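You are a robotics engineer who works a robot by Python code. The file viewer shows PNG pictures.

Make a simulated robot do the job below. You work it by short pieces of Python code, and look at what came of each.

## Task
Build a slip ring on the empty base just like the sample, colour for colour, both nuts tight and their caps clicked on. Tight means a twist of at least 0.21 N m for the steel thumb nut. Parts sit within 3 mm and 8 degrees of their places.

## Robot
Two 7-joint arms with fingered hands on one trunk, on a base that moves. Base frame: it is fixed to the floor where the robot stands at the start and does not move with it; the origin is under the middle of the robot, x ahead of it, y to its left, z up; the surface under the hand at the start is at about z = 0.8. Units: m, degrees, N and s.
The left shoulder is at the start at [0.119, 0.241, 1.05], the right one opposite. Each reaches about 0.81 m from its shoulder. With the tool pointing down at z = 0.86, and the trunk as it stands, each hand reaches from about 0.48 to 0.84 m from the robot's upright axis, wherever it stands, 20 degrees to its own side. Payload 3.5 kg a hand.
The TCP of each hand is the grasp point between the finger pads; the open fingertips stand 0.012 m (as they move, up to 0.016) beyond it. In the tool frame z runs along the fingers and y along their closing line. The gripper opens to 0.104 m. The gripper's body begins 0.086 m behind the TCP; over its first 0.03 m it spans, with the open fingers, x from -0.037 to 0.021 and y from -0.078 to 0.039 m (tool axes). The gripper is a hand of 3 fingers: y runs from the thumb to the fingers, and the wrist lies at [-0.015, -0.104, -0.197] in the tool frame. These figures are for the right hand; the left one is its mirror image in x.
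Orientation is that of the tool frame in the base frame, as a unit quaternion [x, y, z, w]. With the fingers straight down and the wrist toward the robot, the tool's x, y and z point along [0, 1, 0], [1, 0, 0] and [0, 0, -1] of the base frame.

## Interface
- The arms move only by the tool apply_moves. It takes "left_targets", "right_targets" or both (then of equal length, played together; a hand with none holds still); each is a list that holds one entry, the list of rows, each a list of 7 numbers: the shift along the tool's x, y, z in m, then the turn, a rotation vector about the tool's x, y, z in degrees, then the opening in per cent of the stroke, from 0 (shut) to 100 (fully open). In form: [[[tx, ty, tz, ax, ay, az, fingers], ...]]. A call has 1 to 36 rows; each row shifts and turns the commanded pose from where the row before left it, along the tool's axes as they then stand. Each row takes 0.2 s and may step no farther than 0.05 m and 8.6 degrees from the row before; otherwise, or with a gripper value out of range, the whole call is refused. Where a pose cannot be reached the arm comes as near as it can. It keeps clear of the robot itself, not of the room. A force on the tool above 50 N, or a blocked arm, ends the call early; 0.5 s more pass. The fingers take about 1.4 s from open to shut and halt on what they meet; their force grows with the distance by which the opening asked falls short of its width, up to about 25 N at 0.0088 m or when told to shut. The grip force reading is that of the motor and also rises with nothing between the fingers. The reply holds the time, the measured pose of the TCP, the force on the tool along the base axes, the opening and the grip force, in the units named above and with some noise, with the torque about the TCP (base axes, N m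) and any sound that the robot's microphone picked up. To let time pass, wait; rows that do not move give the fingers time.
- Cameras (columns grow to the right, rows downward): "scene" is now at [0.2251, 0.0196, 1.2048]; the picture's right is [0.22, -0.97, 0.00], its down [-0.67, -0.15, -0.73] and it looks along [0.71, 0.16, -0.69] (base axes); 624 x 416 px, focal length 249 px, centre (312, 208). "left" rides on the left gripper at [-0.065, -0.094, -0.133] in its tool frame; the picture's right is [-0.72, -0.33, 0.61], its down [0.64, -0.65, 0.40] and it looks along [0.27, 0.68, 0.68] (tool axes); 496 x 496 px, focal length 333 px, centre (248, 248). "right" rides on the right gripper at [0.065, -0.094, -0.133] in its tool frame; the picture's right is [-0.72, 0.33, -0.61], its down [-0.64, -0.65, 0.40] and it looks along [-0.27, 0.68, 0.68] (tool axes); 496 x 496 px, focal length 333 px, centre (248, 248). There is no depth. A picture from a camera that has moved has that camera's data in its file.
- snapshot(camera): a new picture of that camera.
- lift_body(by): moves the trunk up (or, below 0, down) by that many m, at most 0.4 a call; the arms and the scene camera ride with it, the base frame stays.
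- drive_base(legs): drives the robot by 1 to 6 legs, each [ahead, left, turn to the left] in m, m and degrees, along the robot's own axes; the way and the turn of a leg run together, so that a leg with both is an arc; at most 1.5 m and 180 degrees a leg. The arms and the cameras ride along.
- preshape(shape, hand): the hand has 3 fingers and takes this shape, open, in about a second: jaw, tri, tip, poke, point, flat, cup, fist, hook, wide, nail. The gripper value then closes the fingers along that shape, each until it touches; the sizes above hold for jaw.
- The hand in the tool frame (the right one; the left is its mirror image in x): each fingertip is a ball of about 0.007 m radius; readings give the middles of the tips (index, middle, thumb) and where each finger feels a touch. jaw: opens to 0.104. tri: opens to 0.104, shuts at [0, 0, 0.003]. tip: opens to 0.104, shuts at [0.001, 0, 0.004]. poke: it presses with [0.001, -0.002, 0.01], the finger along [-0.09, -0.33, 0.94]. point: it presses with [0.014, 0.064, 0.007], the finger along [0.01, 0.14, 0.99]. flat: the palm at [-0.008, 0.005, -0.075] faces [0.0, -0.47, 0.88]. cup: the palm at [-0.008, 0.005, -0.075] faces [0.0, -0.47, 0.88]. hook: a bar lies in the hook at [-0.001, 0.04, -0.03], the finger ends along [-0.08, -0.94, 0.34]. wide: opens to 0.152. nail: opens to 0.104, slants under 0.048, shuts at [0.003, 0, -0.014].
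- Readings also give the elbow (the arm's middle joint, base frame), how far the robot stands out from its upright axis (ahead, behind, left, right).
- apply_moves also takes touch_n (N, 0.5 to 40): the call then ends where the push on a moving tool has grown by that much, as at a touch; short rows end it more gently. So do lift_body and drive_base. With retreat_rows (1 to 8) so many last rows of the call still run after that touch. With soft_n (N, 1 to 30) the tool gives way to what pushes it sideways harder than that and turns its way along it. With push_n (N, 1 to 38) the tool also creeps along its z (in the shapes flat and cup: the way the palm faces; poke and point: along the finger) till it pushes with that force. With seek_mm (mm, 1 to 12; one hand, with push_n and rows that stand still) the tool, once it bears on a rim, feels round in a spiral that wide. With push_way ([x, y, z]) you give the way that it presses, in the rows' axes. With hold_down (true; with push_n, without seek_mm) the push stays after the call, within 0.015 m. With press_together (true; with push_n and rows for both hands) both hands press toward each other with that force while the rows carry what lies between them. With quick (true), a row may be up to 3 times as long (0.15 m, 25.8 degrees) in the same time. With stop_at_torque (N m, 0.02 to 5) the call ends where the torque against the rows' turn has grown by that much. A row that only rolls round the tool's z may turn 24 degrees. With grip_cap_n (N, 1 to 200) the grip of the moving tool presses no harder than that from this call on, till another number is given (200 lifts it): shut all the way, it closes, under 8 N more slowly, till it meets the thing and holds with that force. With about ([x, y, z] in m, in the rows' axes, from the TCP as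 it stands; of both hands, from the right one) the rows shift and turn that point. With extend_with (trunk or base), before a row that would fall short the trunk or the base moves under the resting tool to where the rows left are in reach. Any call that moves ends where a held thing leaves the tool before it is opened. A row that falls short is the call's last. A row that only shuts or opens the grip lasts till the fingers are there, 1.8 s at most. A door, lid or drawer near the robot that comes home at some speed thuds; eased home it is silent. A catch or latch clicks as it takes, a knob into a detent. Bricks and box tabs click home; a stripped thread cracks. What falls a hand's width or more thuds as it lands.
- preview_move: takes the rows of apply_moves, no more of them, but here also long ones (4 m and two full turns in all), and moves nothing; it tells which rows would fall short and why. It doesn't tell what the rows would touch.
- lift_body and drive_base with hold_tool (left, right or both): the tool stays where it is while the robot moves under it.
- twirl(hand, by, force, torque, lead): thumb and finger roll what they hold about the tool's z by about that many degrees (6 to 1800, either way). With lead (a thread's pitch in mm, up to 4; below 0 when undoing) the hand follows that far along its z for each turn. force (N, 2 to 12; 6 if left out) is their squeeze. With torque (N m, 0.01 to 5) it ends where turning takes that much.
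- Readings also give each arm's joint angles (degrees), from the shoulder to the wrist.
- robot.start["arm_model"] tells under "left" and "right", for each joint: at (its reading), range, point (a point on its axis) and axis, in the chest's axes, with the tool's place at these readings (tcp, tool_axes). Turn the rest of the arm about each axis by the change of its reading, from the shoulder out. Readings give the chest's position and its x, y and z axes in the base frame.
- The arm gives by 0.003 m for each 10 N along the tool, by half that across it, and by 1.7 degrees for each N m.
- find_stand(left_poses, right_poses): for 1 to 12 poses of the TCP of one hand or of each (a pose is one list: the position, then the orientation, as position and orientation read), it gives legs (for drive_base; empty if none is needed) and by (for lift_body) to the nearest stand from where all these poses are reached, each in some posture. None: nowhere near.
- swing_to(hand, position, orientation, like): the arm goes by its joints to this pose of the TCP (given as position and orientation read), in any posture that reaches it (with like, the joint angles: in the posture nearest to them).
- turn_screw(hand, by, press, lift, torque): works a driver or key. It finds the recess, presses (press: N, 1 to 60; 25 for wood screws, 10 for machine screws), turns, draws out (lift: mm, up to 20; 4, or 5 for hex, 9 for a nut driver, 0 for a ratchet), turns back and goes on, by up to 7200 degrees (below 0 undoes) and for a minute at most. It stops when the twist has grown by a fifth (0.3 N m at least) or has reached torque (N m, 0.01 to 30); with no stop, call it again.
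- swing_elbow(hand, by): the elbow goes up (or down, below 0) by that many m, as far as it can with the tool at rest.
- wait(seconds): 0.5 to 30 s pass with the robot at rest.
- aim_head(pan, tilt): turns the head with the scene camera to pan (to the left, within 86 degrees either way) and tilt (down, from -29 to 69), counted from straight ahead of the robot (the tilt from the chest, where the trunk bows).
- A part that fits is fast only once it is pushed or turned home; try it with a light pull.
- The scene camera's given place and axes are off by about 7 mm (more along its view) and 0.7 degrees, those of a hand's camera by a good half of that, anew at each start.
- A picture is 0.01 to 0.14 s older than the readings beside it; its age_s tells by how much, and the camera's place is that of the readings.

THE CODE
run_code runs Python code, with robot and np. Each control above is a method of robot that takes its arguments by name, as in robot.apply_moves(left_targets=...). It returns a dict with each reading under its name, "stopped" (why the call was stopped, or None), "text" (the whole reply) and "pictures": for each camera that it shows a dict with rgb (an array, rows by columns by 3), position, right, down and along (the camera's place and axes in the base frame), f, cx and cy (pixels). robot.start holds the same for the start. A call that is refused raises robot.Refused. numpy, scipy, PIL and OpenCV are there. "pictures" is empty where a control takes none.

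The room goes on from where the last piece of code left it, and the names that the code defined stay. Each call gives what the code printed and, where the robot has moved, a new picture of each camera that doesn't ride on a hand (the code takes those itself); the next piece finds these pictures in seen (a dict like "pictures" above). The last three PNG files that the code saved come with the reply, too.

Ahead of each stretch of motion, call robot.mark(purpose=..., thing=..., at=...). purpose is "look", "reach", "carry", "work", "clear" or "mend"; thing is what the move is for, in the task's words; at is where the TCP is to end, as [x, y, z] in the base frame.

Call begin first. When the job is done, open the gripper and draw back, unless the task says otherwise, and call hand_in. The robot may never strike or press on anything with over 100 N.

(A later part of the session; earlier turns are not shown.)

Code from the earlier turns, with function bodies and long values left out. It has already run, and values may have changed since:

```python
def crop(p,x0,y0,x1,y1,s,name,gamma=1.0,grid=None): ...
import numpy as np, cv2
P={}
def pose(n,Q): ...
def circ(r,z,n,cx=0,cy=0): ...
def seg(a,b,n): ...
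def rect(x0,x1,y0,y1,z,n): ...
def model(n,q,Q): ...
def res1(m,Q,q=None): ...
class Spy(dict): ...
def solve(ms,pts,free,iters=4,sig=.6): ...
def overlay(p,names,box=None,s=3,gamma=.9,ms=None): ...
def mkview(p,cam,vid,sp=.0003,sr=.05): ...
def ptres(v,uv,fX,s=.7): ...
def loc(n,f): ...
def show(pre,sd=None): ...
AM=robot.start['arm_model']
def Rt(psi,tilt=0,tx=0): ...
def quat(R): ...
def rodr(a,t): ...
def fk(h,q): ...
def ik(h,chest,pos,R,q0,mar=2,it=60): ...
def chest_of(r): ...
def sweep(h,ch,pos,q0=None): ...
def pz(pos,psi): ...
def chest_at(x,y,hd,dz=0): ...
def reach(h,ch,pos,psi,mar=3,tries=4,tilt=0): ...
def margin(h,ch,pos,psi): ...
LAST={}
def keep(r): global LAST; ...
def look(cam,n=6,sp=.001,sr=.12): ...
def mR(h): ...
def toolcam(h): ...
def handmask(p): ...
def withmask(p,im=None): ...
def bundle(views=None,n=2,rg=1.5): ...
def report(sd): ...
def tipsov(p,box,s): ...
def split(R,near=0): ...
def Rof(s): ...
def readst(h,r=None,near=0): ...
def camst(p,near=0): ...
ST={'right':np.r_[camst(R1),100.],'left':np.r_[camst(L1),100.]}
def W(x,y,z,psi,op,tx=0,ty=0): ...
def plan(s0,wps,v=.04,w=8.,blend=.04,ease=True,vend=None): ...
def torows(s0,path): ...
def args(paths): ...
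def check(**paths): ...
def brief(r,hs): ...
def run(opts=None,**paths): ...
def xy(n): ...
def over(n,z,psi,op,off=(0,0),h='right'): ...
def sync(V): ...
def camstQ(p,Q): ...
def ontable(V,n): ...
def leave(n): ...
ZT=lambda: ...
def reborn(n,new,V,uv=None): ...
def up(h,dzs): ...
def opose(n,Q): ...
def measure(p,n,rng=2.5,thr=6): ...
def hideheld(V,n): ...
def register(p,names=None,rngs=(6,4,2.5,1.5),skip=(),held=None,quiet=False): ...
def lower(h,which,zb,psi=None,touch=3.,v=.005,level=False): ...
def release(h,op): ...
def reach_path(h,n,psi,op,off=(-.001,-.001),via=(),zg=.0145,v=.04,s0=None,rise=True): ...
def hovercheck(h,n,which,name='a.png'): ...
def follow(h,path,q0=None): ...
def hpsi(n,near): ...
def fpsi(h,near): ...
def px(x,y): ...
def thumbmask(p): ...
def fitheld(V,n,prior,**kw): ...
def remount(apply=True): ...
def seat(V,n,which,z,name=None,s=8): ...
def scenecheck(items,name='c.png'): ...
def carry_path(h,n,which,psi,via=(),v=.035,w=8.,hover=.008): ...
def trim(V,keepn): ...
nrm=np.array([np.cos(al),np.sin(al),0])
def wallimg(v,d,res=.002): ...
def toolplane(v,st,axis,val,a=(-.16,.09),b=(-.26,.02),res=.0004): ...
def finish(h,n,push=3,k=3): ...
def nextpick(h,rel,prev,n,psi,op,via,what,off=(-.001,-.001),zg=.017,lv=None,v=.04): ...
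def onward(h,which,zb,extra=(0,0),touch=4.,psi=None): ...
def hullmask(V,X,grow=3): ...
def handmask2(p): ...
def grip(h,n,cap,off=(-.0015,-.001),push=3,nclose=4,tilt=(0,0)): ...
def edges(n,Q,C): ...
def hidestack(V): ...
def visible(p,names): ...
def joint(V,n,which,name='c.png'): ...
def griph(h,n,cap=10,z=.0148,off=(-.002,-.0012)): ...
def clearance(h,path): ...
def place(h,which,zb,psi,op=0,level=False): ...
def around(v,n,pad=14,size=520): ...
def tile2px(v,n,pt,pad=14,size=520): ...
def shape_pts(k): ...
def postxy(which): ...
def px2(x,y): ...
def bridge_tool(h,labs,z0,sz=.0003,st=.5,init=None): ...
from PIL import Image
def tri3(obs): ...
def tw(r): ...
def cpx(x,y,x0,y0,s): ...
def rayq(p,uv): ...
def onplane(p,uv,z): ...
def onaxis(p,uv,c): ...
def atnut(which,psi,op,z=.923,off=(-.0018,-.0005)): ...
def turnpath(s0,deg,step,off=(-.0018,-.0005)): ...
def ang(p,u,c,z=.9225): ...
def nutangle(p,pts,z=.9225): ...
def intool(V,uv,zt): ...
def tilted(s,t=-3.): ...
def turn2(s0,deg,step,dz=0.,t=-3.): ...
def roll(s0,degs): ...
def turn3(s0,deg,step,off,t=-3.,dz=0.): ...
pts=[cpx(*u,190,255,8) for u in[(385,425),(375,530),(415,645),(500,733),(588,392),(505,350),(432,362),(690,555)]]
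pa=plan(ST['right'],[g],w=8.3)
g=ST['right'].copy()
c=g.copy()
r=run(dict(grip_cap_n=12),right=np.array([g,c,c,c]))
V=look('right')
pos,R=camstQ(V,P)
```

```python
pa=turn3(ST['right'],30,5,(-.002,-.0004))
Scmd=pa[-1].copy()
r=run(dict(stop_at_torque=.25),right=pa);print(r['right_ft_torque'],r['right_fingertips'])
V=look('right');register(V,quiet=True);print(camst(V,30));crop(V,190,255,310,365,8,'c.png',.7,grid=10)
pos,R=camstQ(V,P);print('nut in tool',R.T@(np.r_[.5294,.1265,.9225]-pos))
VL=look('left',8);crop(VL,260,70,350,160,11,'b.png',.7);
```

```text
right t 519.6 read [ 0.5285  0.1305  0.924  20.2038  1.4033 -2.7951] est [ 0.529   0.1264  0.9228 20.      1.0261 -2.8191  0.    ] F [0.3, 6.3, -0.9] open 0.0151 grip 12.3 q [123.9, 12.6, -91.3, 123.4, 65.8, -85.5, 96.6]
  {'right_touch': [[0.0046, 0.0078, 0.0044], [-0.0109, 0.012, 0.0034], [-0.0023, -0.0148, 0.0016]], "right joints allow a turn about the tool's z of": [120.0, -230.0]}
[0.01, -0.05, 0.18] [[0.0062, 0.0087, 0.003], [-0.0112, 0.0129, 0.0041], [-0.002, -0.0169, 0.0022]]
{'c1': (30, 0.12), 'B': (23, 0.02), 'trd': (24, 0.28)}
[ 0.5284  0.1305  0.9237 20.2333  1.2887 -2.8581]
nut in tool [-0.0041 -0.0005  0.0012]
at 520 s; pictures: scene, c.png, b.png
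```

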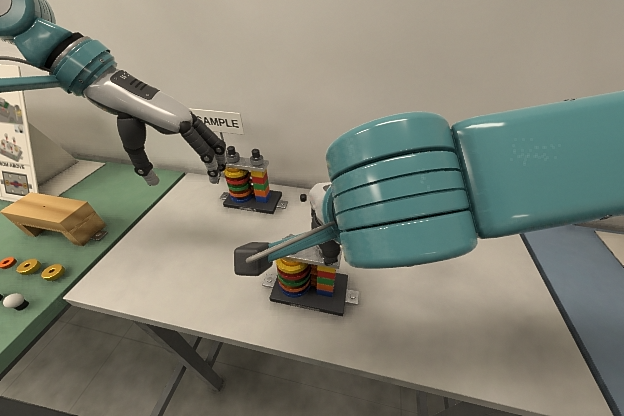

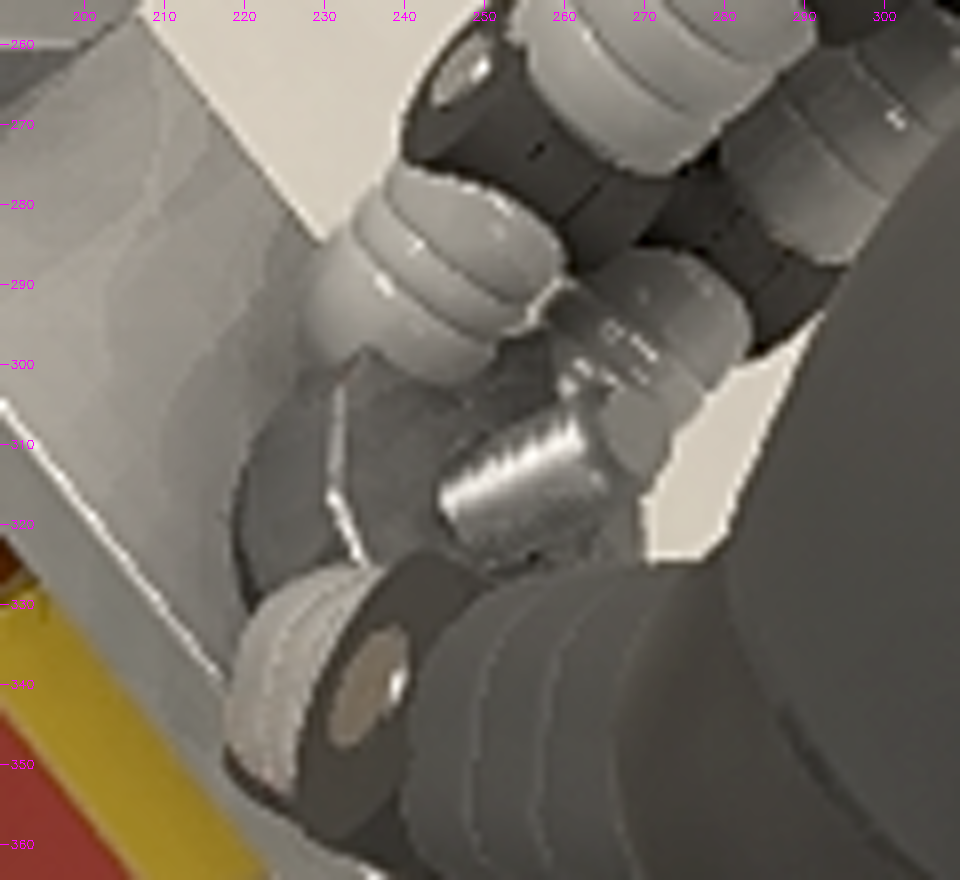

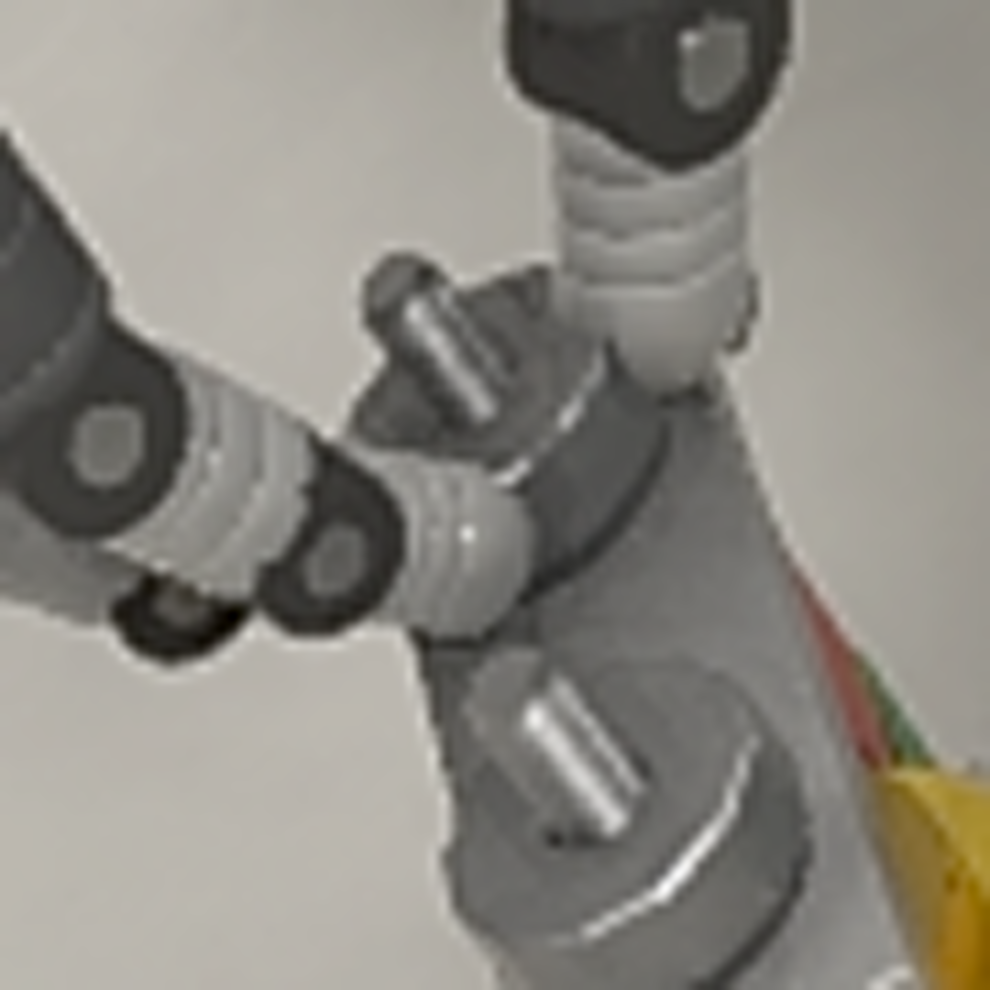

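```python
Vq=V
print(nutangle(V,[cpx(*u,190,255,8) for u in[(340,395),(334,495),(368,347),(642,497),(650,560)]]))
def vang(V,us):
    pos,R=camstQ(V,P)
    return [ang(V,cpx(*u,190,255,8),np.array([.5294,.1265])) for u in us]
print(vang(V,[(340,395),(334,495)]))
ST['right']=Scmd.copy()
pa=turn3(ST['right'],15,5,(-.002,-.0004))
Scmd=pa[-1].copy()
r=run(dict(stop_at_torque=.09,grip_cap_n=16),right=pa);print(r['right_ft_torque'],r['right_fingertips'])
V=look('right');register(V,quiet=True);print(camst(V,30));crop(V,190,255,310,365,8,'c.png',.7,grid=10)
pos,R=camstQ(V,P);print('nut in tool',R.T@(np.r_[.5294,.1265,.9225]-pos))
VL=look('left',8);crop(VL,260,70,350,160,11,'b.png',.7);
```

```text
(array([24.9, 24.4,  5.3, 29.6, 10.6]), array([0.5294, 0.1253]), 0.0139)
[(117.4, 12.8), (148.8, 13.3)]
right t 521.0 read [ 0.5287  0.1301  0.9217  6.7329  1.0756 -3.1032] est [ 0.5287  0.1301  0.9217  6.7329  1.0756 -3.1032  0.    ] F [-0.4, 1.0, 0.5] open 0.0152 grip 15.5 q [124.4, 7.2, -91.4, 120.3, 68.0, -94.5, 109.4]
STOPPED stopped in row 3 (right hand): the torque grew by the amount asked; the commanded pose is now the measured one {'right_touch': [[0.0038, 0.0098, 0.0058], [-0.0096, 0.0113, 0.0048], [-0.0021, -0.0136, 0.0013]], "right joints allow a turn about the tool's z of": [100.0, -250.0], 'stopped in row 3 (right hand)': 'the torque grew by the amount asked; the commanded pose is now the measured one'}
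[0.03, 0.02, 0.27] [[0.0075, 0.0085, 0.0033], [-0.012, 0.0129, 0.0035], [-0.002, -0.0169, 0.0022]]
{'c1': (30, 0.12), 'B': (12, 0.06), 'trd': (21, 0.16)}
[ 0.5295  0.1302  0.9227  6.6188  1.0058 -3.1798]
nut in tool [-0.0036 -0.0006  0.0001]
at 521 s; pictures: scene, c.png, b.png
```

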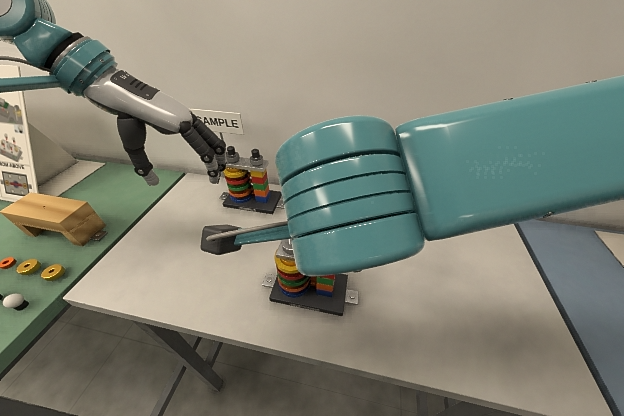

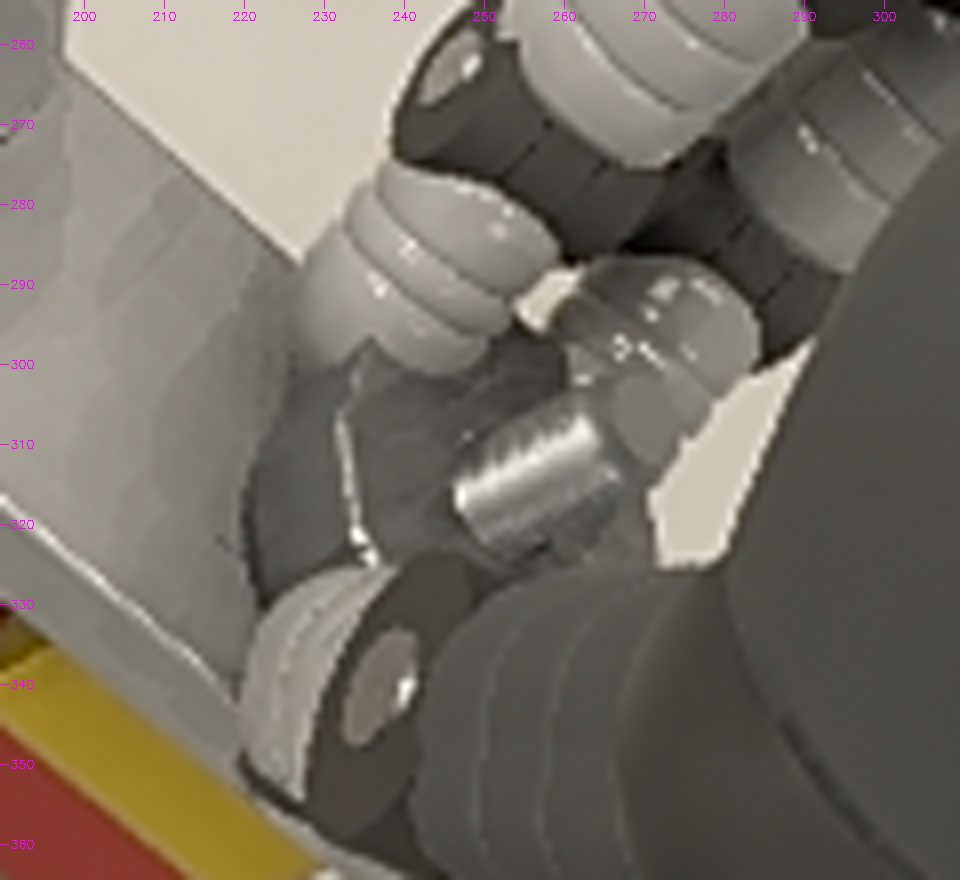

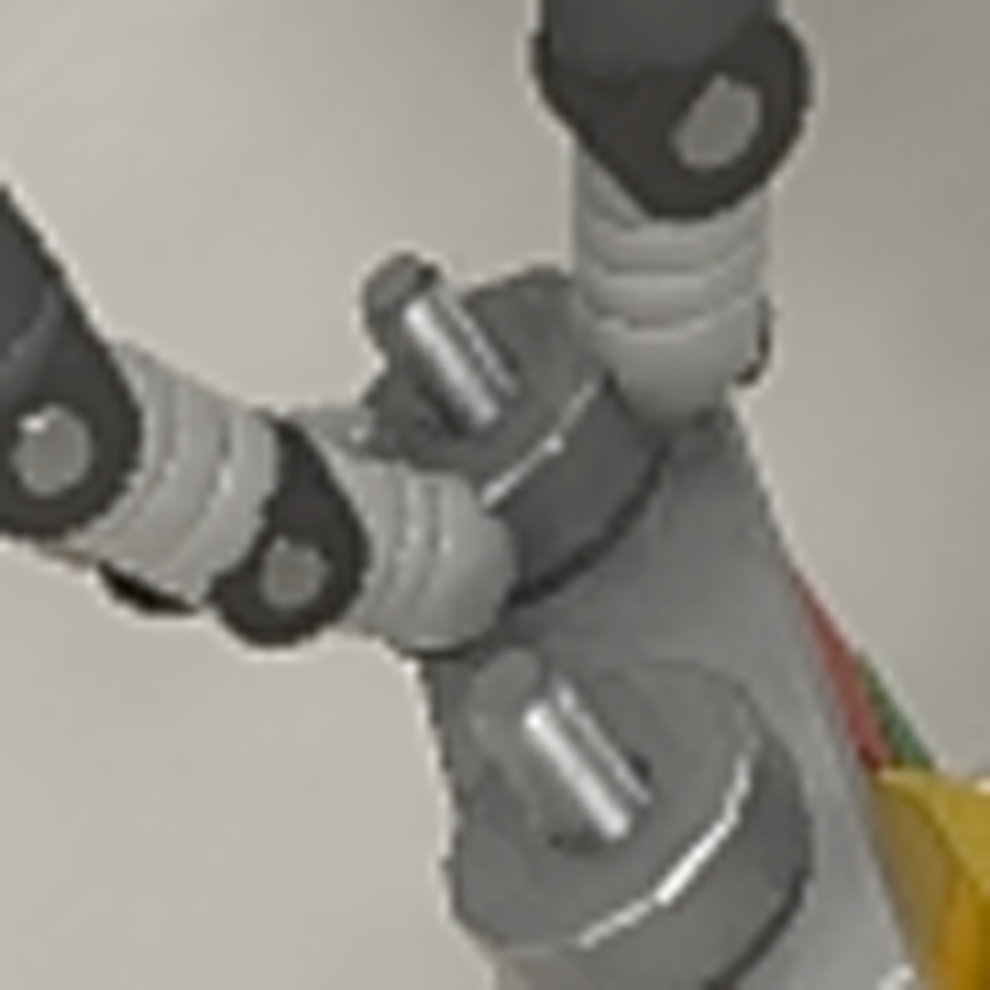

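```python
print(vang(V,[(343,415),(357,535)]))
r=keep(robot.wait(seconds=.5));print(r['right_ft_torque'],r['right_mean force'],r['right_touch'])
```

```text
[(112.7, 12.5), (149.3, 13.0)]
[0.01, 0.0, 0.26] [-0.06, 1.8, 0.0] [[0.0041, 0.0088, 0.0061], [-0.0097, 0.0108, 0.0054], [-0.0015, -0.0135, 0.0018]]
at 521 s; pictures: scene
```

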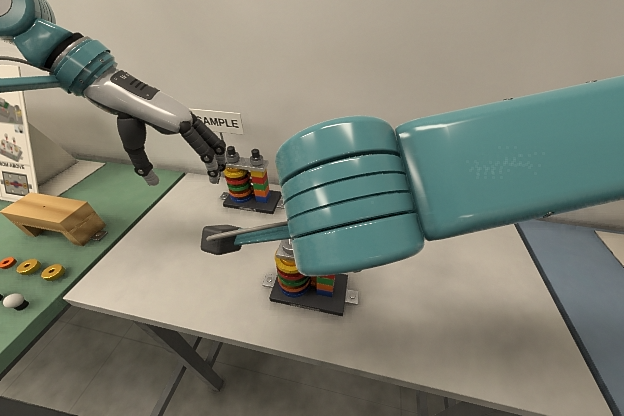

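```python
robot.mark(purpose='reach',thing='steel thumb nut',at=[0.5245,0.1805,0.9228])
r=release('right',52)
m=tilted(atnut('rd',18,52,.9235,(-.002,0)));m[1]-=.008
g=tilted(atnut('rd',50,38,.9228,(-.002,-.0004)))
pa=plan(ST['right'],[m,g],v=.016,w=8.3,blend=.012)
if check(right=pa):
    r=run(right=pa);ST['right']=g.copy();print(r['right_fingertips'])
    V=look('right');register(V,quiet=True);print(camst(V,45),g)
    crop(V,190,255,310,365,8,'c.png',.7,grid=10)
    VL=look('left',8);crop(VL,260,80,360,180,10,'b.png',.7);
```

```text
right t 522.9 read [ 0.5285  0.129   0.9229  6.0852  0.9732 -3.0336] est [ 0.5287  0.1301  0.9217  6.7329  1.0756 -3.1032 52.    ] F [0.2, 0.0, 0.0] open 0.0538 grip 0.1 q [124.4, 7.1, -91.4, 120.2, 68.2, -94.8, 109.7]
  {'left_mean force': [-0.04, -0.12, 0.19], 'right_mean force': [0.03, 2.1, -0.16], "right joints allow a turn about the tool's z of": [100.0, -250.0]}
right 8 rows; near: {'sq': (0.019, 'thumb'), 'rd': (0.011, 'thumb')}
right t 524.8 read [ 0.5256  0.182   0.9245 49.3577  2.1147 -1.8836] est [ 0.5241  0.1807  0.9228 50.      2.2981 -1.9284 38.    ] F [-0.3, -0.7, 0.0] open 0.0377 grip 0.0 q [119.3, 12.3, -88.8, 115.9, 67.9, -68.0, 64.6]
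  {"right joints allow a turn about the tool's z of": [120.0, -160.0]}
[[0.0065, 0.0246, 0.0047], [-0.0107, 0.0261, 0.0032], [-0.0001, -0.0245, 0.0025]]
{'c2': (30, 0.12), 'B': (19, 0.22), 'trd': (6, 0.58), 'tsq': (16, 0.61)}
[ 0.5245  0.1819  0.9243 49.339   2.0355 -1.9288] [ 0.5241  0.1807  0.9228 50.      2.2981 -1.9284 38.    ]
at 525 s; pictures: scene, c.png, b.png
```

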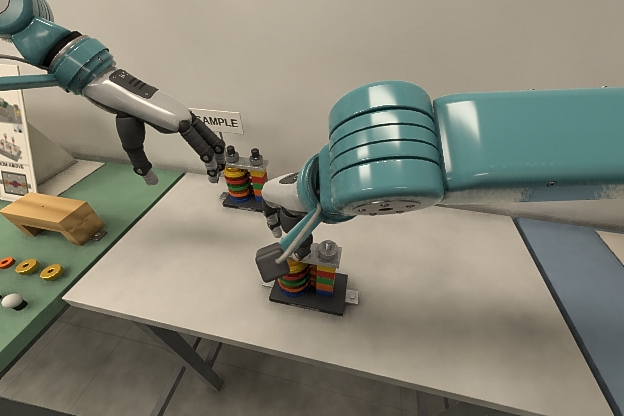

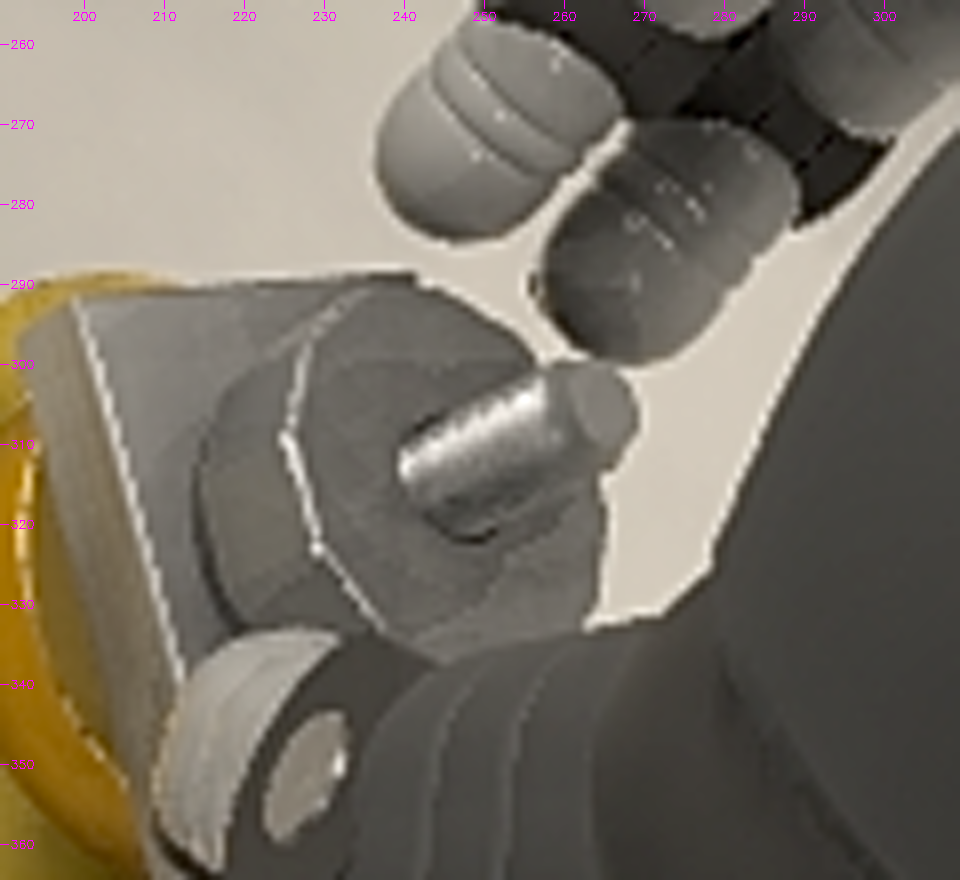

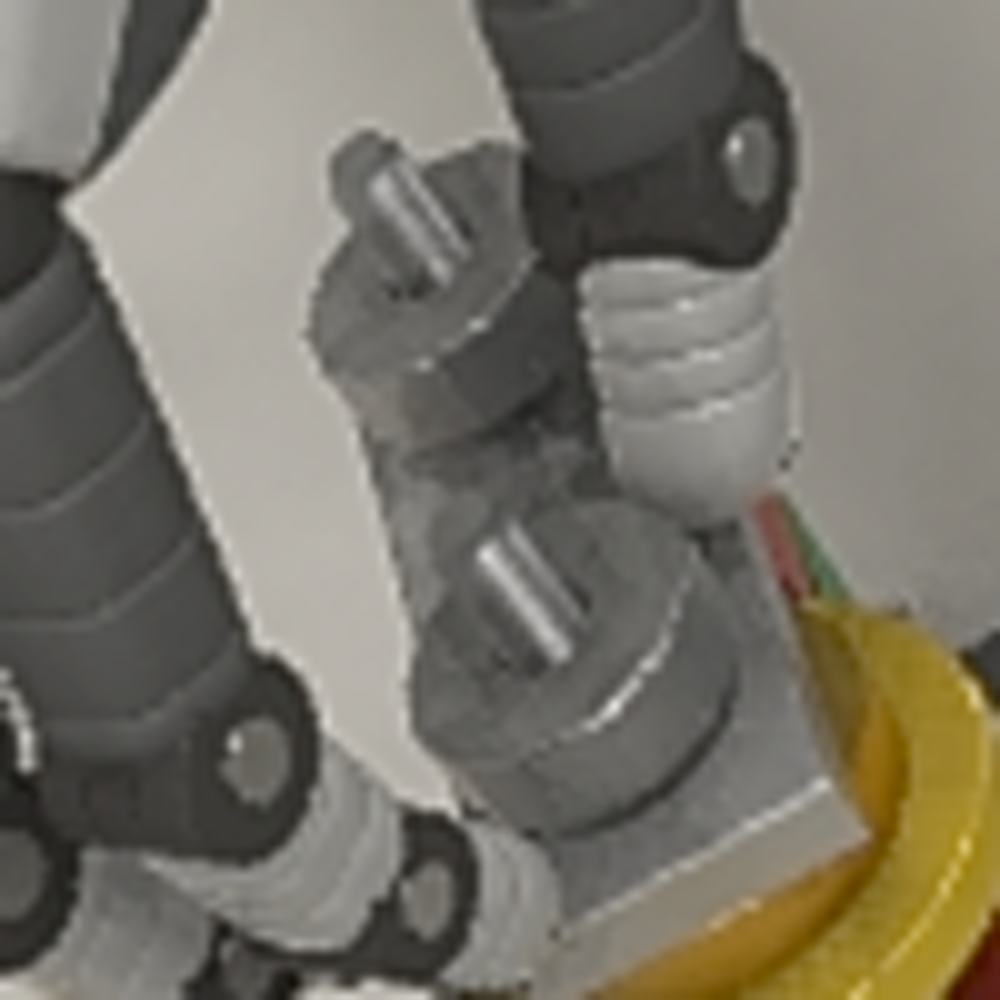

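```python
pts=[cpx(*u,190,255,8) for u in[(308,340),(287,438),(318,548),(385,635),(598,600),(606,515),(445,287),(375,280),(530,350)]]
a0,c0,R0=nutangle(V,pts,.9225);print(a0,c0,R0)
pos,R=camstQ(V,P);nt=R.T@(np.r_[c0,.9225]-pos);print('nut in tool',nt)
g=ST['right'].copy();g[:3]+=Rof(g)@(nt-[-.002,-.0005,.0005]);print(g-ST['right']);c=g.copy();c[6]=0
robot.mark(purpose='work',thing='steel thumb nut',at=[float(x) for x in g[:3]])
r=run(dict(grip_cap_n=12),right=np.array([g,g,c,c,c]));ST['right']=c.copy();print(r['right_fingertips'],r['right_ft_torque'])
f=np.array(r['right_fingertips'])
if abs(f[0,1]-f[1,1])<.0035 and abs(r['right_ft_torque'][2])<.07:
    pa=turn3(ST['right'],25,5,(-.002,-.0004));Scmd=pa[-1].copy()
    r=run(dict(stop_at_torque=.26),right=pa);print(r['right_ft_torque'],r['right_fingertips'])
V=look('right');register(V,quiet=True);print(camst(V,30));crop(V,190,255,310,365,8,'c.png',.7,grid=10)
pos,R=camstQ(V,P);print('nut in tool',R.T@(np.r_[c0,.9225]-pos))
```

```text
[15.3 16.9 17.6 17.4 17.1 14.2 14.4 10.6  9.5] [0.5252 0.1803] 0.0137
nut in tool [-0.0015 -0.0008  0.0018]
[-0.0005  0.0001 -0.0013  0.      0.      0.      0.    ]
right t 526.5 read [ 0.5241  0.1813  0.9224 49.2502  2.1122 -1.8849] est [ 0.5236  0.1808  0.9215 50.      2.2981 -1.9284  0.    ] F [0.6, 0.2, -0.5] open 0.0236 grip 7.9 q [119.2, 12.3, -88.9, 116.0, 67.7, -68.0, 64.8]
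  {'left_mean force': [0.01, 0.09, 0.12], 'right_mean force': [0.15, 0.15, 0.13], 'right_touch': [[0.004, 0.0112, 0.0032], [-0.0071, 0.0115, 0.0033], [0.0008, -0.0137, 0.0033]], "right joints allow a turn about the tool's z of": [120.0, -160.0]}
[[0.0062, 0.0165, 0.0041], [-0.0105, 0.0156, 0.0032], [0.0002, -0.0195, 0.001]] [-0.03, -0.01, -0.01]
right t 528.0 read [ 0.5245  0.1818  0.9243 24.5915  0.9382 -2.782 ] est [ 0.5244  0.1812  0.9215 25.      1.2679 -2.7189  0.    ] F [-2.1, 3.2, 0.8] open 0.0222 grip 12.1 q [122.7, 3.9, -90.3, 114.6, 65.2, -84.3, 92.2]
  {'right_touch': [[0.0042, 0.0109, 0.0036], [-0.0088, 0.0111, 0.0032], [-0.0008, -0.0131, 0.0031]], "right joints allow a turn about the tool's z of": [90.0, -180.0]}
[-0.05, 0.03, 0.1] [[0.0057, 0.015, 0.0024], [-0.0105, 0.0156, 0.0032], [0.001, -0.0181, 0.0015]]
{'c1': (15, 0.12), 'B': (23, 0.02), 'tsq': (7, 0.21)}
[ 0.5251  0.1822  0.9227 24.7086  1.0253 -2.7588]
nut in tool [-0.0018 -0.0008  0.0001]
at 528 s; pictures: scene, c.png
```

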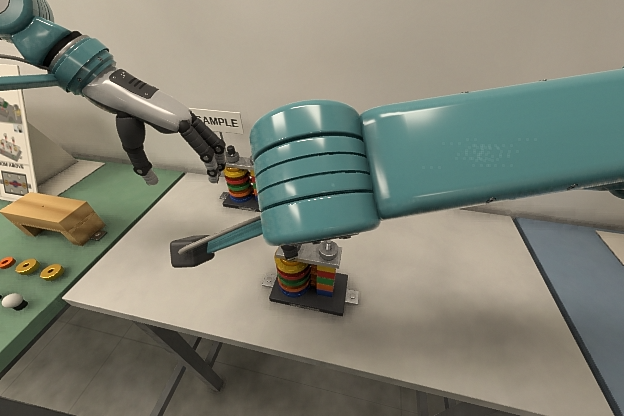

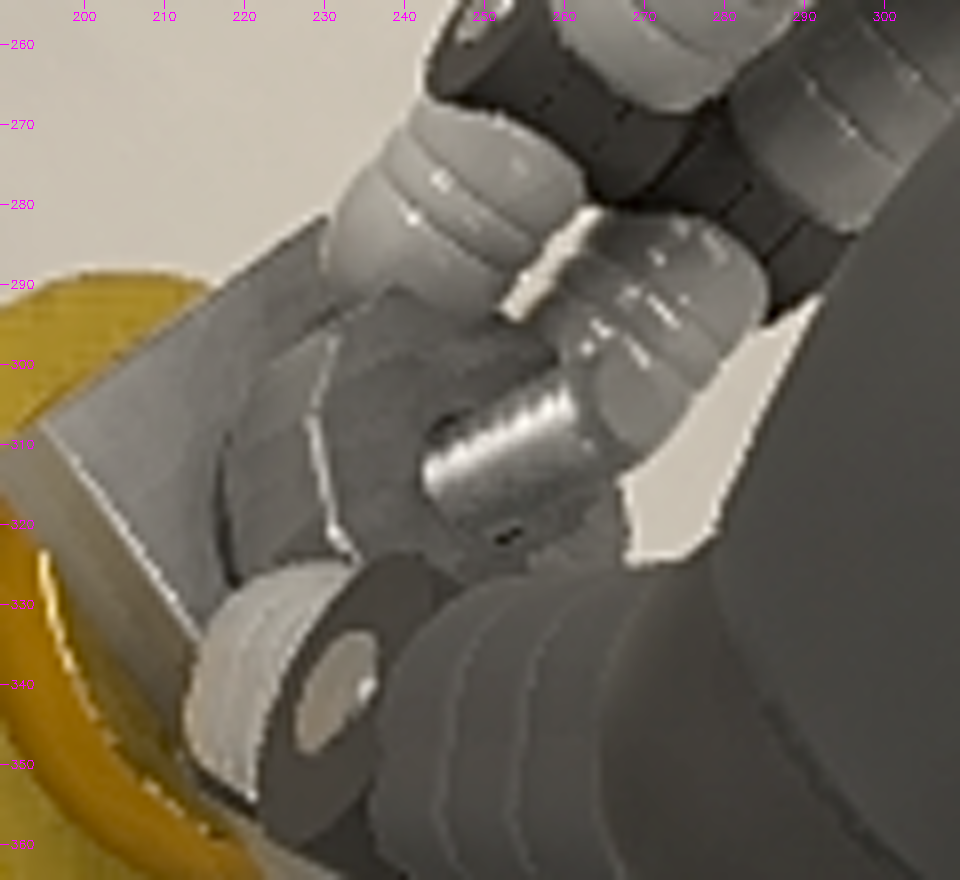

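```python
pts=[cpx(*u,190,255,8) for u in[(335,338),(310,420),(333,532),(398,287),(622,490),(628,555),(545,335)]]
print(nutangle(V,pts,.9225))
print([ang(V,u,c0) for u in pts])
VL=look('left',12);crop(VL,282,111,352,181,14,'b.png',.7,grid=10);
V2=look('right',16);crop(V2,215,280,275,335,16,'c.png',.6,grid=10);
```

```text
(array([18.9, 17. , 17.9, 16.7, 27.4,  7.6, 19.3]), array([0.5253, 0.1798]), 0.0136)
[(109.4, 13.0), (138.4, 13.3), (170.1, 13.5), (75.8, 13.1), (-34.3, 13.8), (-53.5, 14.2), (17.1, 13.8)]
at 528 s; pictures: b.png, c.png
```

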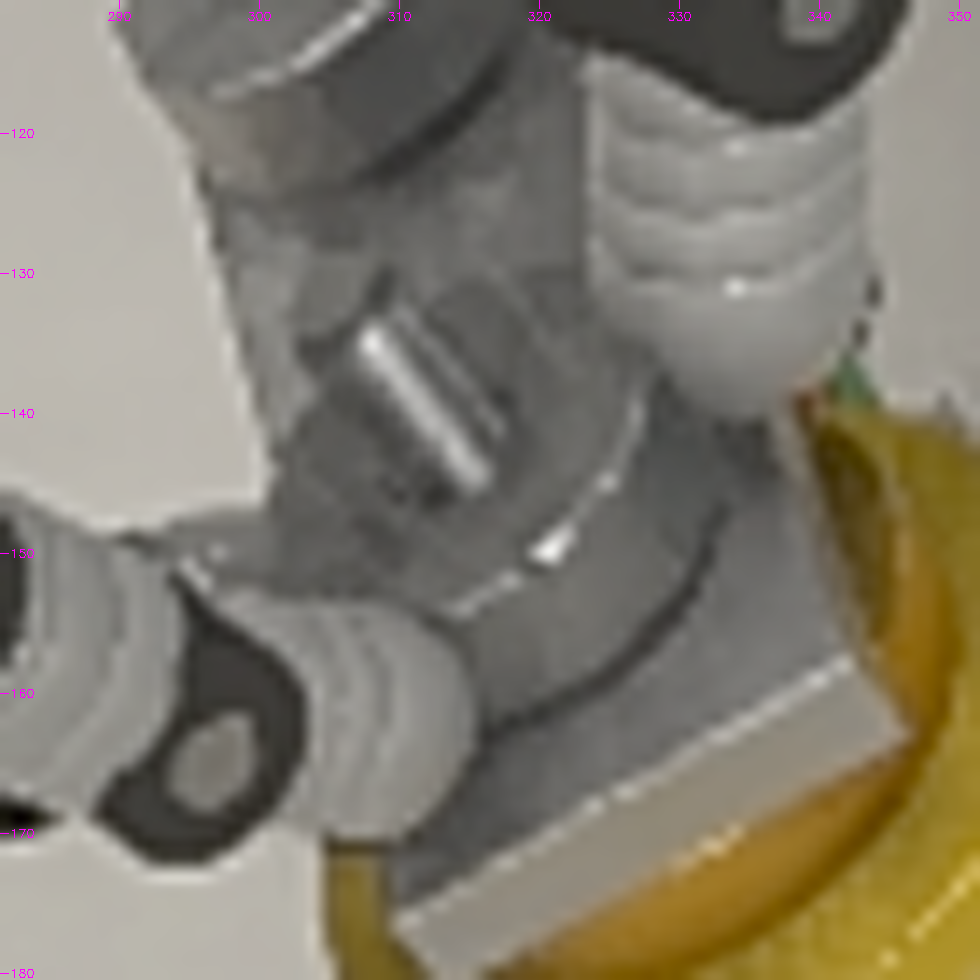

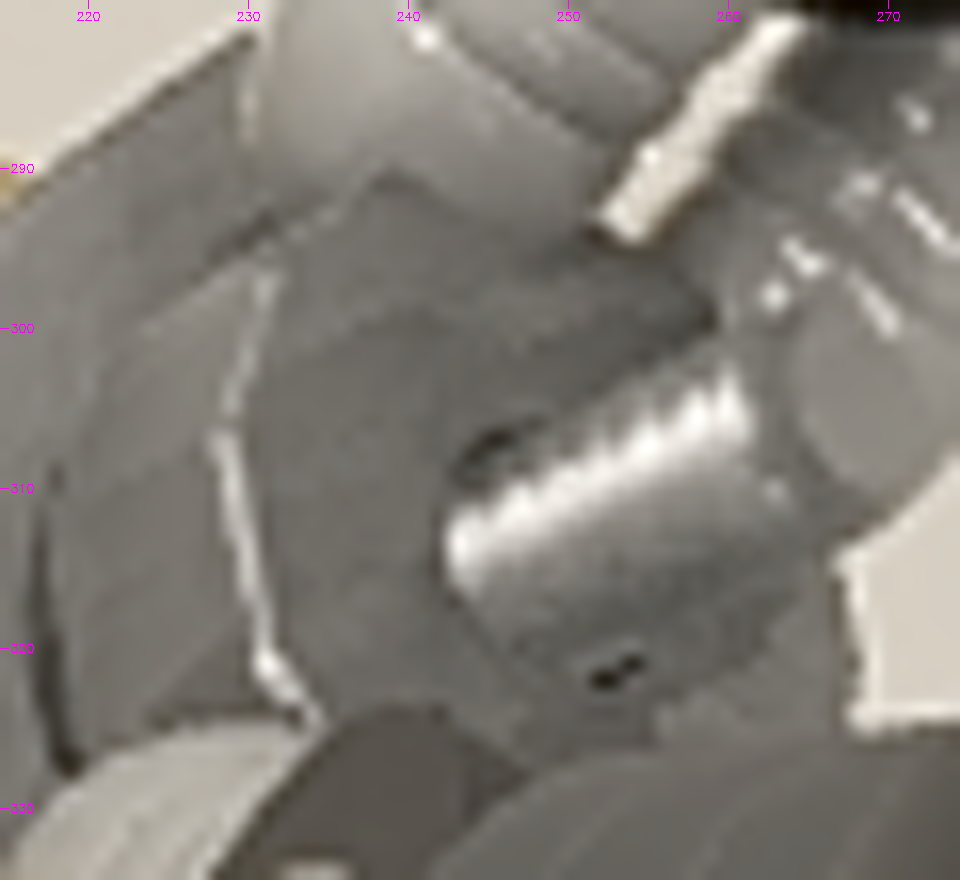

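```python
ST['right']=Scmd.copy()
pa=turn3(ST['right'],20,5,(-.002,-.0004),dz=-.0008);Scmd=pa[-1].copy()
r=run(dict(stop_at_torque=.15,grip_cap_n=19),right=pa);print(r['right_ft_torque'],r['right_fingertips'])
V=look('right');register(V,quiet=True);print(camst(V,30));crop(V,190,255,310,365,8,'c.png',.7,grid=10)
pos,R=camstQ(V,P);print('nut in tool',R.T@(np.r_[c0,.9225]-pos))
VL=look('left',12);crop(VL,282,111,352,181,14,'b.png',.7,grid=10);
```

```text
right t 529.4 read [ 0.5253  0.1837  0.9211  6.1619  0.7187 -2.8012] est [ 0.5253  0.1837  0.9211  6.1619  0.7187 -2.8012  0.    ] F [-2.0, 1.5, 0.2] open 0.0188 grip 19.1 q [123.3, -3.2, -90.9, 109.2, 67.9, -95.2, 108.6]
STOPPED stopped in row 4 (right hand): the torque grew by the amount asked; the commanded pose is now the measured one {'right_touch': [[0.0038, 0.01, 0.0033], [-0.0095, 0.0126, 0.0045], [-0.0018, -0.013, 0.0011]], "right joints allow a turn about the tool's z of": [70.0, -190.0], 'stopped in row 4 (right hand)': 'the torque grew by the amount asked; the commanded pose is now the measured one'}
[0.0, -0.01, 0.21] [[0.007, 0.0136, 0.0029], [-0.0116, 0.0179, 0.0037], [-0.0016, -0.0192, 0.0018]]
{'c1': (30, 0.11), 'B': (7, 0.08), 'trd': (2, 0.88)}
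[ 0.5259  0.1839  0.9224  6.2985  0.638  -2.8232]
nut in tool [-0.0035 -0.0011 -0.0002]
at 529 s; pictures: scene, c.png, b.png
```

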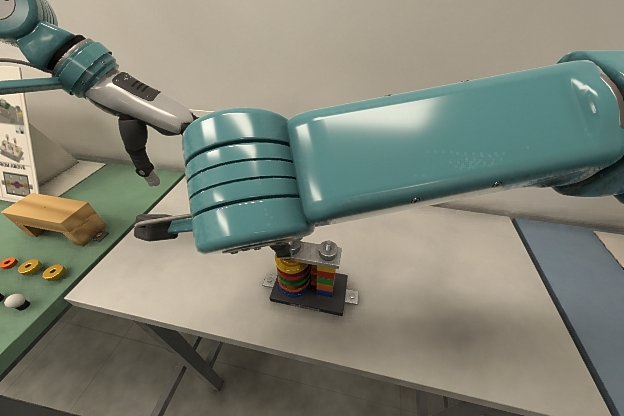

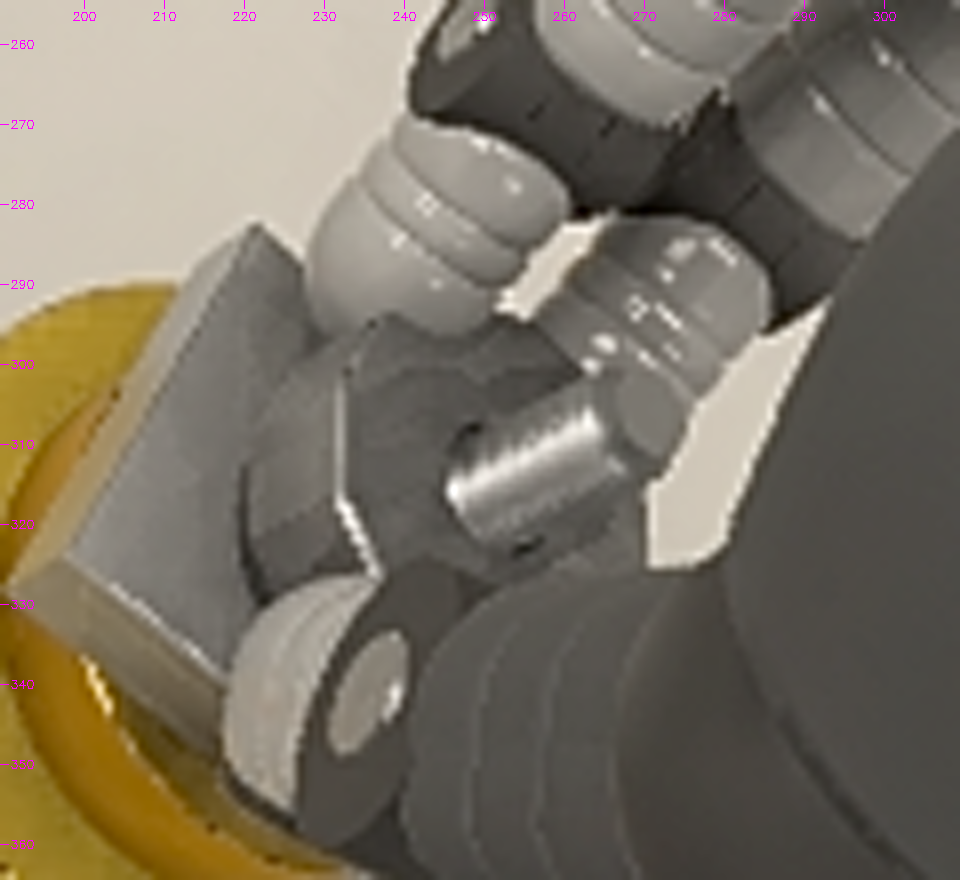

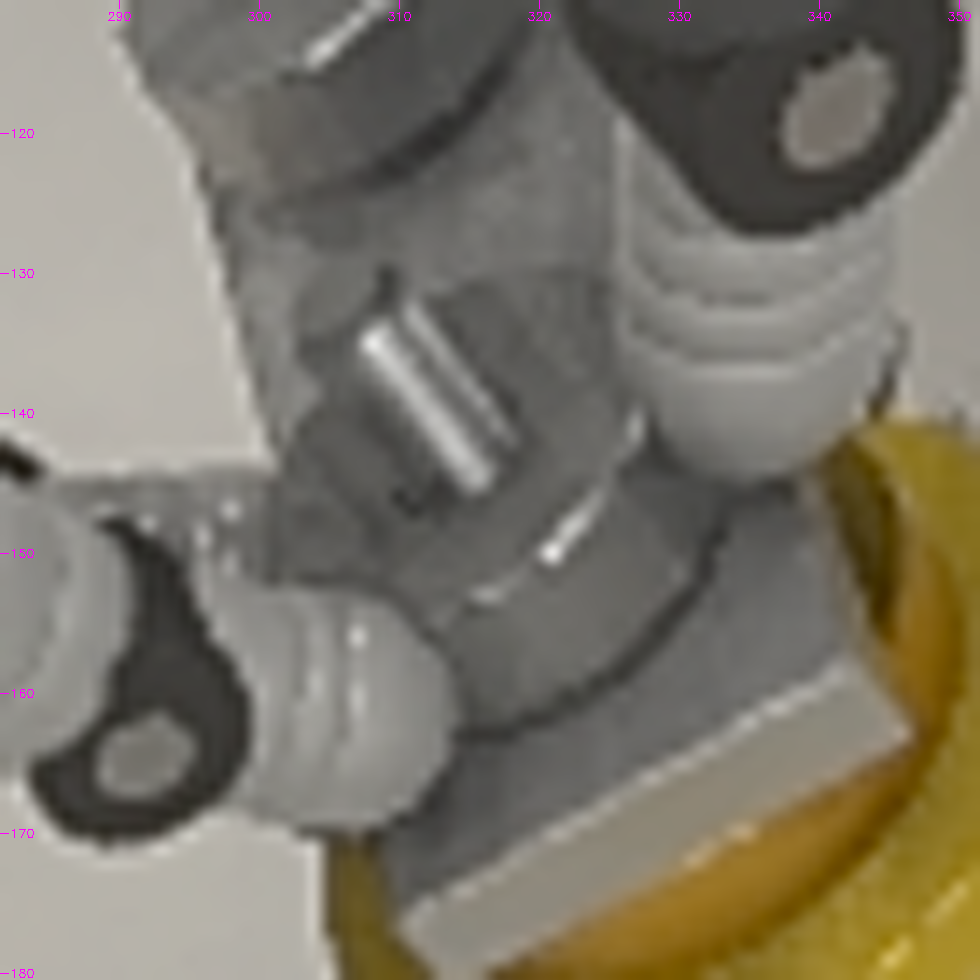

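```python
pa=turn3(ST['right'],10,5,(-.0035,-.0008));Scmd=pa[-1].copy()
r=run(dict(stop_at_torque=.08,grip_cap_n=21),right=pa);print(r['right_ft_torque'],r['right_fingertips'])
V=look('right');register(V,quiet=True);print(camst(V,0))
VL=look('left',12);crop(VL,282,111,352,181,14,'b.png',.7,grid=10);
```

```text
right t 530.4 read [ 0.5284  0.187   0.9221  0.6483  0.1804 -3.2397] est [ 0.5284  0.187   0.9221  0.6483  0.1804 -3.2397  0.    ] F [8.1, 9.3, 0.0] open 0.016 grip 20.5 q [123.2, -5.7, -91.0, 106.2, 68.7, -98.7, 112.5]
STOPPED stopped in row 2 (right hand): the torque grew by the amount asked; the commanded pose is now the measured one {'right_touch': [[0.0043, 0.0046, 0.0018], [-0.0111, 0.0096, 0.0026], [0.0063, -0.0034, 0.0009]], "right joints allow a turn about the tool's z of": [60.0, -200.0], 'stopped in row 2 (right hand)': 'the torque grew by the amount asked; the commanded pose is now the measured one'}
[0.0, -0.05, 0.06] [[0.0063, 0.0096, 0.0021], [-0.0114, 0.0144, 0.0043], [0.0099, -0.0006, -0.0029]]
{'c1': (29, 0.01), 'B': (8, 0.09), 'trd': (1, 1.79), 'tsq': (1, 0.01)}
[ 0.5297  0.1866  0.9216  0.6403  0.0083 -3.2449]
at 530 s; pictures: scene, b.png
```

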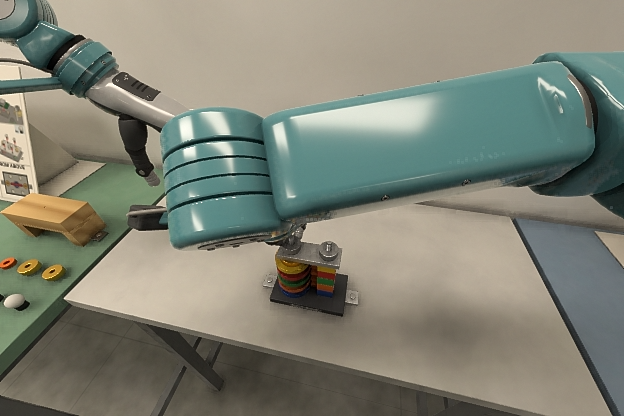

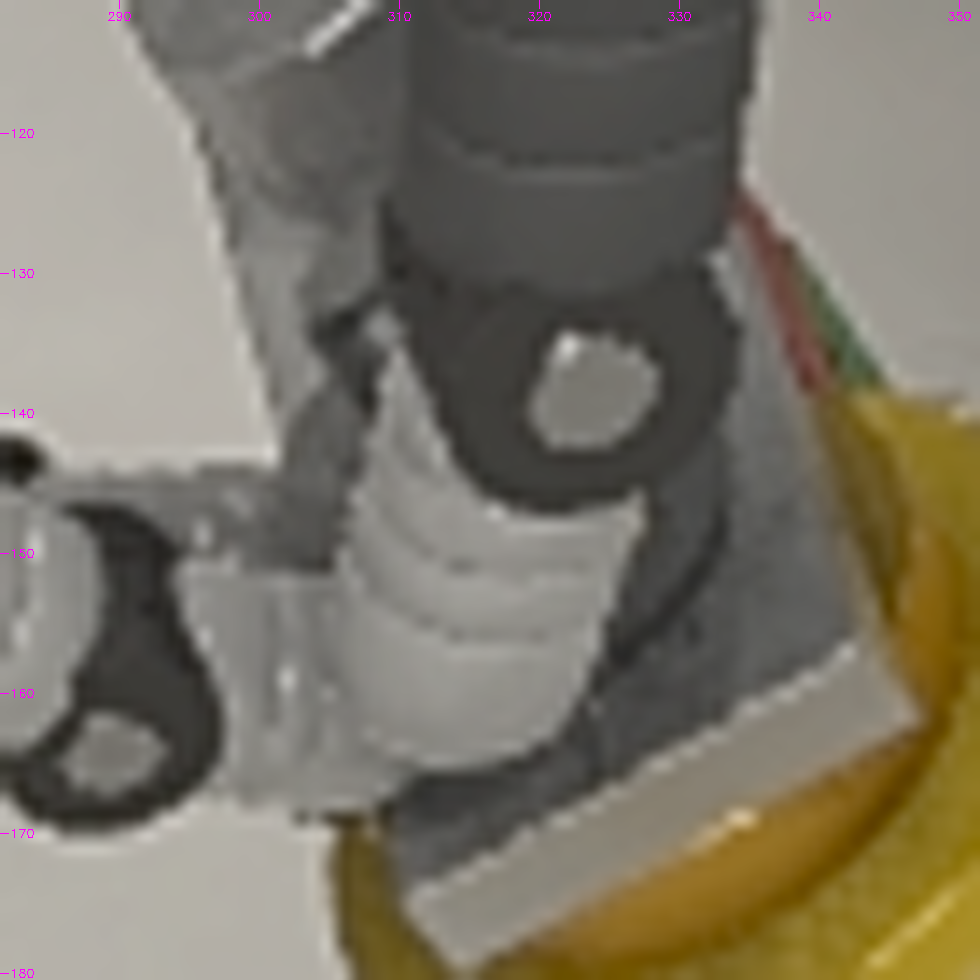

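```python
CH=chest_of(LAST);print(nrm)
def ikmargin(h,s,q0):
    q,e=ik(h,CH,s[:3],Rof(s),q0,mar=0,it=120);lo,hi=np.array(AM[h]['range']).T
    return round(float(e),4),np.round(q)
qn=np.array([112,12,-82,113,70,-72,52.])
for n in('c2','c1'):
    for psi in(40,50,60,70,80):
        for ty in(0,-5,-10):
            s=over(n,P['zt']+.0125,psi,27,(-.001,0));s[5]=ty
            print(n,psi,ty,clearance('right',[s]),*ikmargin('right',s,qn))
```

```text
[0.9981 0.061  0.    ]
c2 40 0 {'wall': (-0.016, 'pip')} 0.0 [ 99.  20. -87.  70.  74. -53.  16.]
c2 40 -5 {'wall': (-0.012, 'pip')} 0.0 [ 99.  23. -88.  76.  67. -50.  22.]
c2 40 -10 {'wall': (-0.009, 'pip')} 0.0001 [ 99.  24. -90.  81.  58. -47.  29.]
c2 50 0 {'wall': (-0.012, 'pip')} 0.0002 [ 99.  20. -85.  66.  84. -52.  -2.]
c2 50 -5 {'wall': (-0.009, 'pip')} 0.0001 [ 99.  22. -87.  72.  77. -48.   4.]
c2 50 -10 {'wall': (-0.005, 'pip')} 0.0 [ 99.  24. -89.  78.  69. -44.  10.]
c2 60 0 {'wall': (-0.007, 'pip')} 0.0 [ 98.  18. -83.  59.  93. -55. -20.]
c2 60 -5 {'wall': (-0.004, 'pip')} 0.0001 [ 98.  21. -85.  67.  88. -50. -15.]
c2 60 -10 {'wall': (-0.001, 'pip')} 0.0 [ 98.  24. -87.  73.  82. -45. -10.]
c2 70 0 {'wall': (-0.001, 'pip')} 0.0 [ 97.  15. -80.  51. 100. -60. -37.]
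c2 70 -5 {'wall': (0.002, 'pip')} 0.0001 [ 97.  19. -82.  60.  96. -54. -33.]
c2 70 -10 {'wall': (0.005, 'pip')} 0.0 [ 97.  22. -84.  67.  92. -49. -29.]
c2 80 0 {'wall': (-0.005, 'wrist')} 0.0002 [ 97.  10. -77.  40. 105. -67. -54.]
c2 80 -5 {'wall': (0.009, 'pip')} 0.0 [ 97.  15. -79.  51. 102. -61. -50.]
c2 80 -10 {'wall': (0.012, 'pip')} 0.0001 [ 97.  19. -81.  59.  99. -55. -47.]
c1 40 0 {'wall': (-0.004, 'pip')} 0.0 [100. -13. -87.  40.  71. -53.  20.]
c1 40 -5 {'wall': (-0.0, 'pip')} 0.0 [100.  -9. -89.  49.  63. -51.  28.]
c1 40 -10 {'wall': (0.003, 'pip')} 0.0002 [ 99.  -7. -92.  56.  55. -50.  36.]
c1 50 0 {'wall': (-0.0, 'pip')} 0.0001 [ 99. -14. -84.  35.  79. -52.   1.]
c1 50 -5 {'wall': (0.003, 'pip')} 0.0001 [ 99.  -9. -87.  46.  72. -48.  11.]
c1 50 -10 {'wall': (0.007, 'pip')} 0.0 [ 99.  -7. -90.  53.  64. -46.  19.]
c1 60 0 {'wall': (0.005, 'pip')} 0.0002 [ 99. -18. -80.  23.  89. -53. -21.]
c1 60 -5 {'wall': (0.008, 'pip')} 0.0001 [ 98. -11. -85.  39.  82. -49. -10.]
c1 60 -10 {'wall': (0.012, 'pip')} 0.0001 [ 99.  -7. -88.  48.  75. -45.  -1.]
c1 70 0 {'wall': (0.011, 'pip')} 0.0066 [100. -22. -76.  11.  97. -56. -42.]
c1 70 -5 {'wall': (0.014, 'pip')} 0.0001 [ 98. -16. -80.  27.  92. -52. -33.]
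c1 70 -10 {'wall': (0.017, 'pip')} 0.0001 [ 98. -10. -85.  41.  85. -47. -23.]
c1 80 0 {'wall': (0.008, 'wrist')} 0.0202 [100. -23. -73.   6. 100. -61. -56.]
c1 80 -5 {'wall': (0.021, 'pip')} 0.0065 [ 99. -22. -76.  11.  99. -57. -54.]
c1 80 -10 {'wall': (0.024, 'pip')} 0.0002 [ 98. -15. -80.  27.  94. -53. -45.]
at 530 s; pictures: none, as the robot has not moved
```

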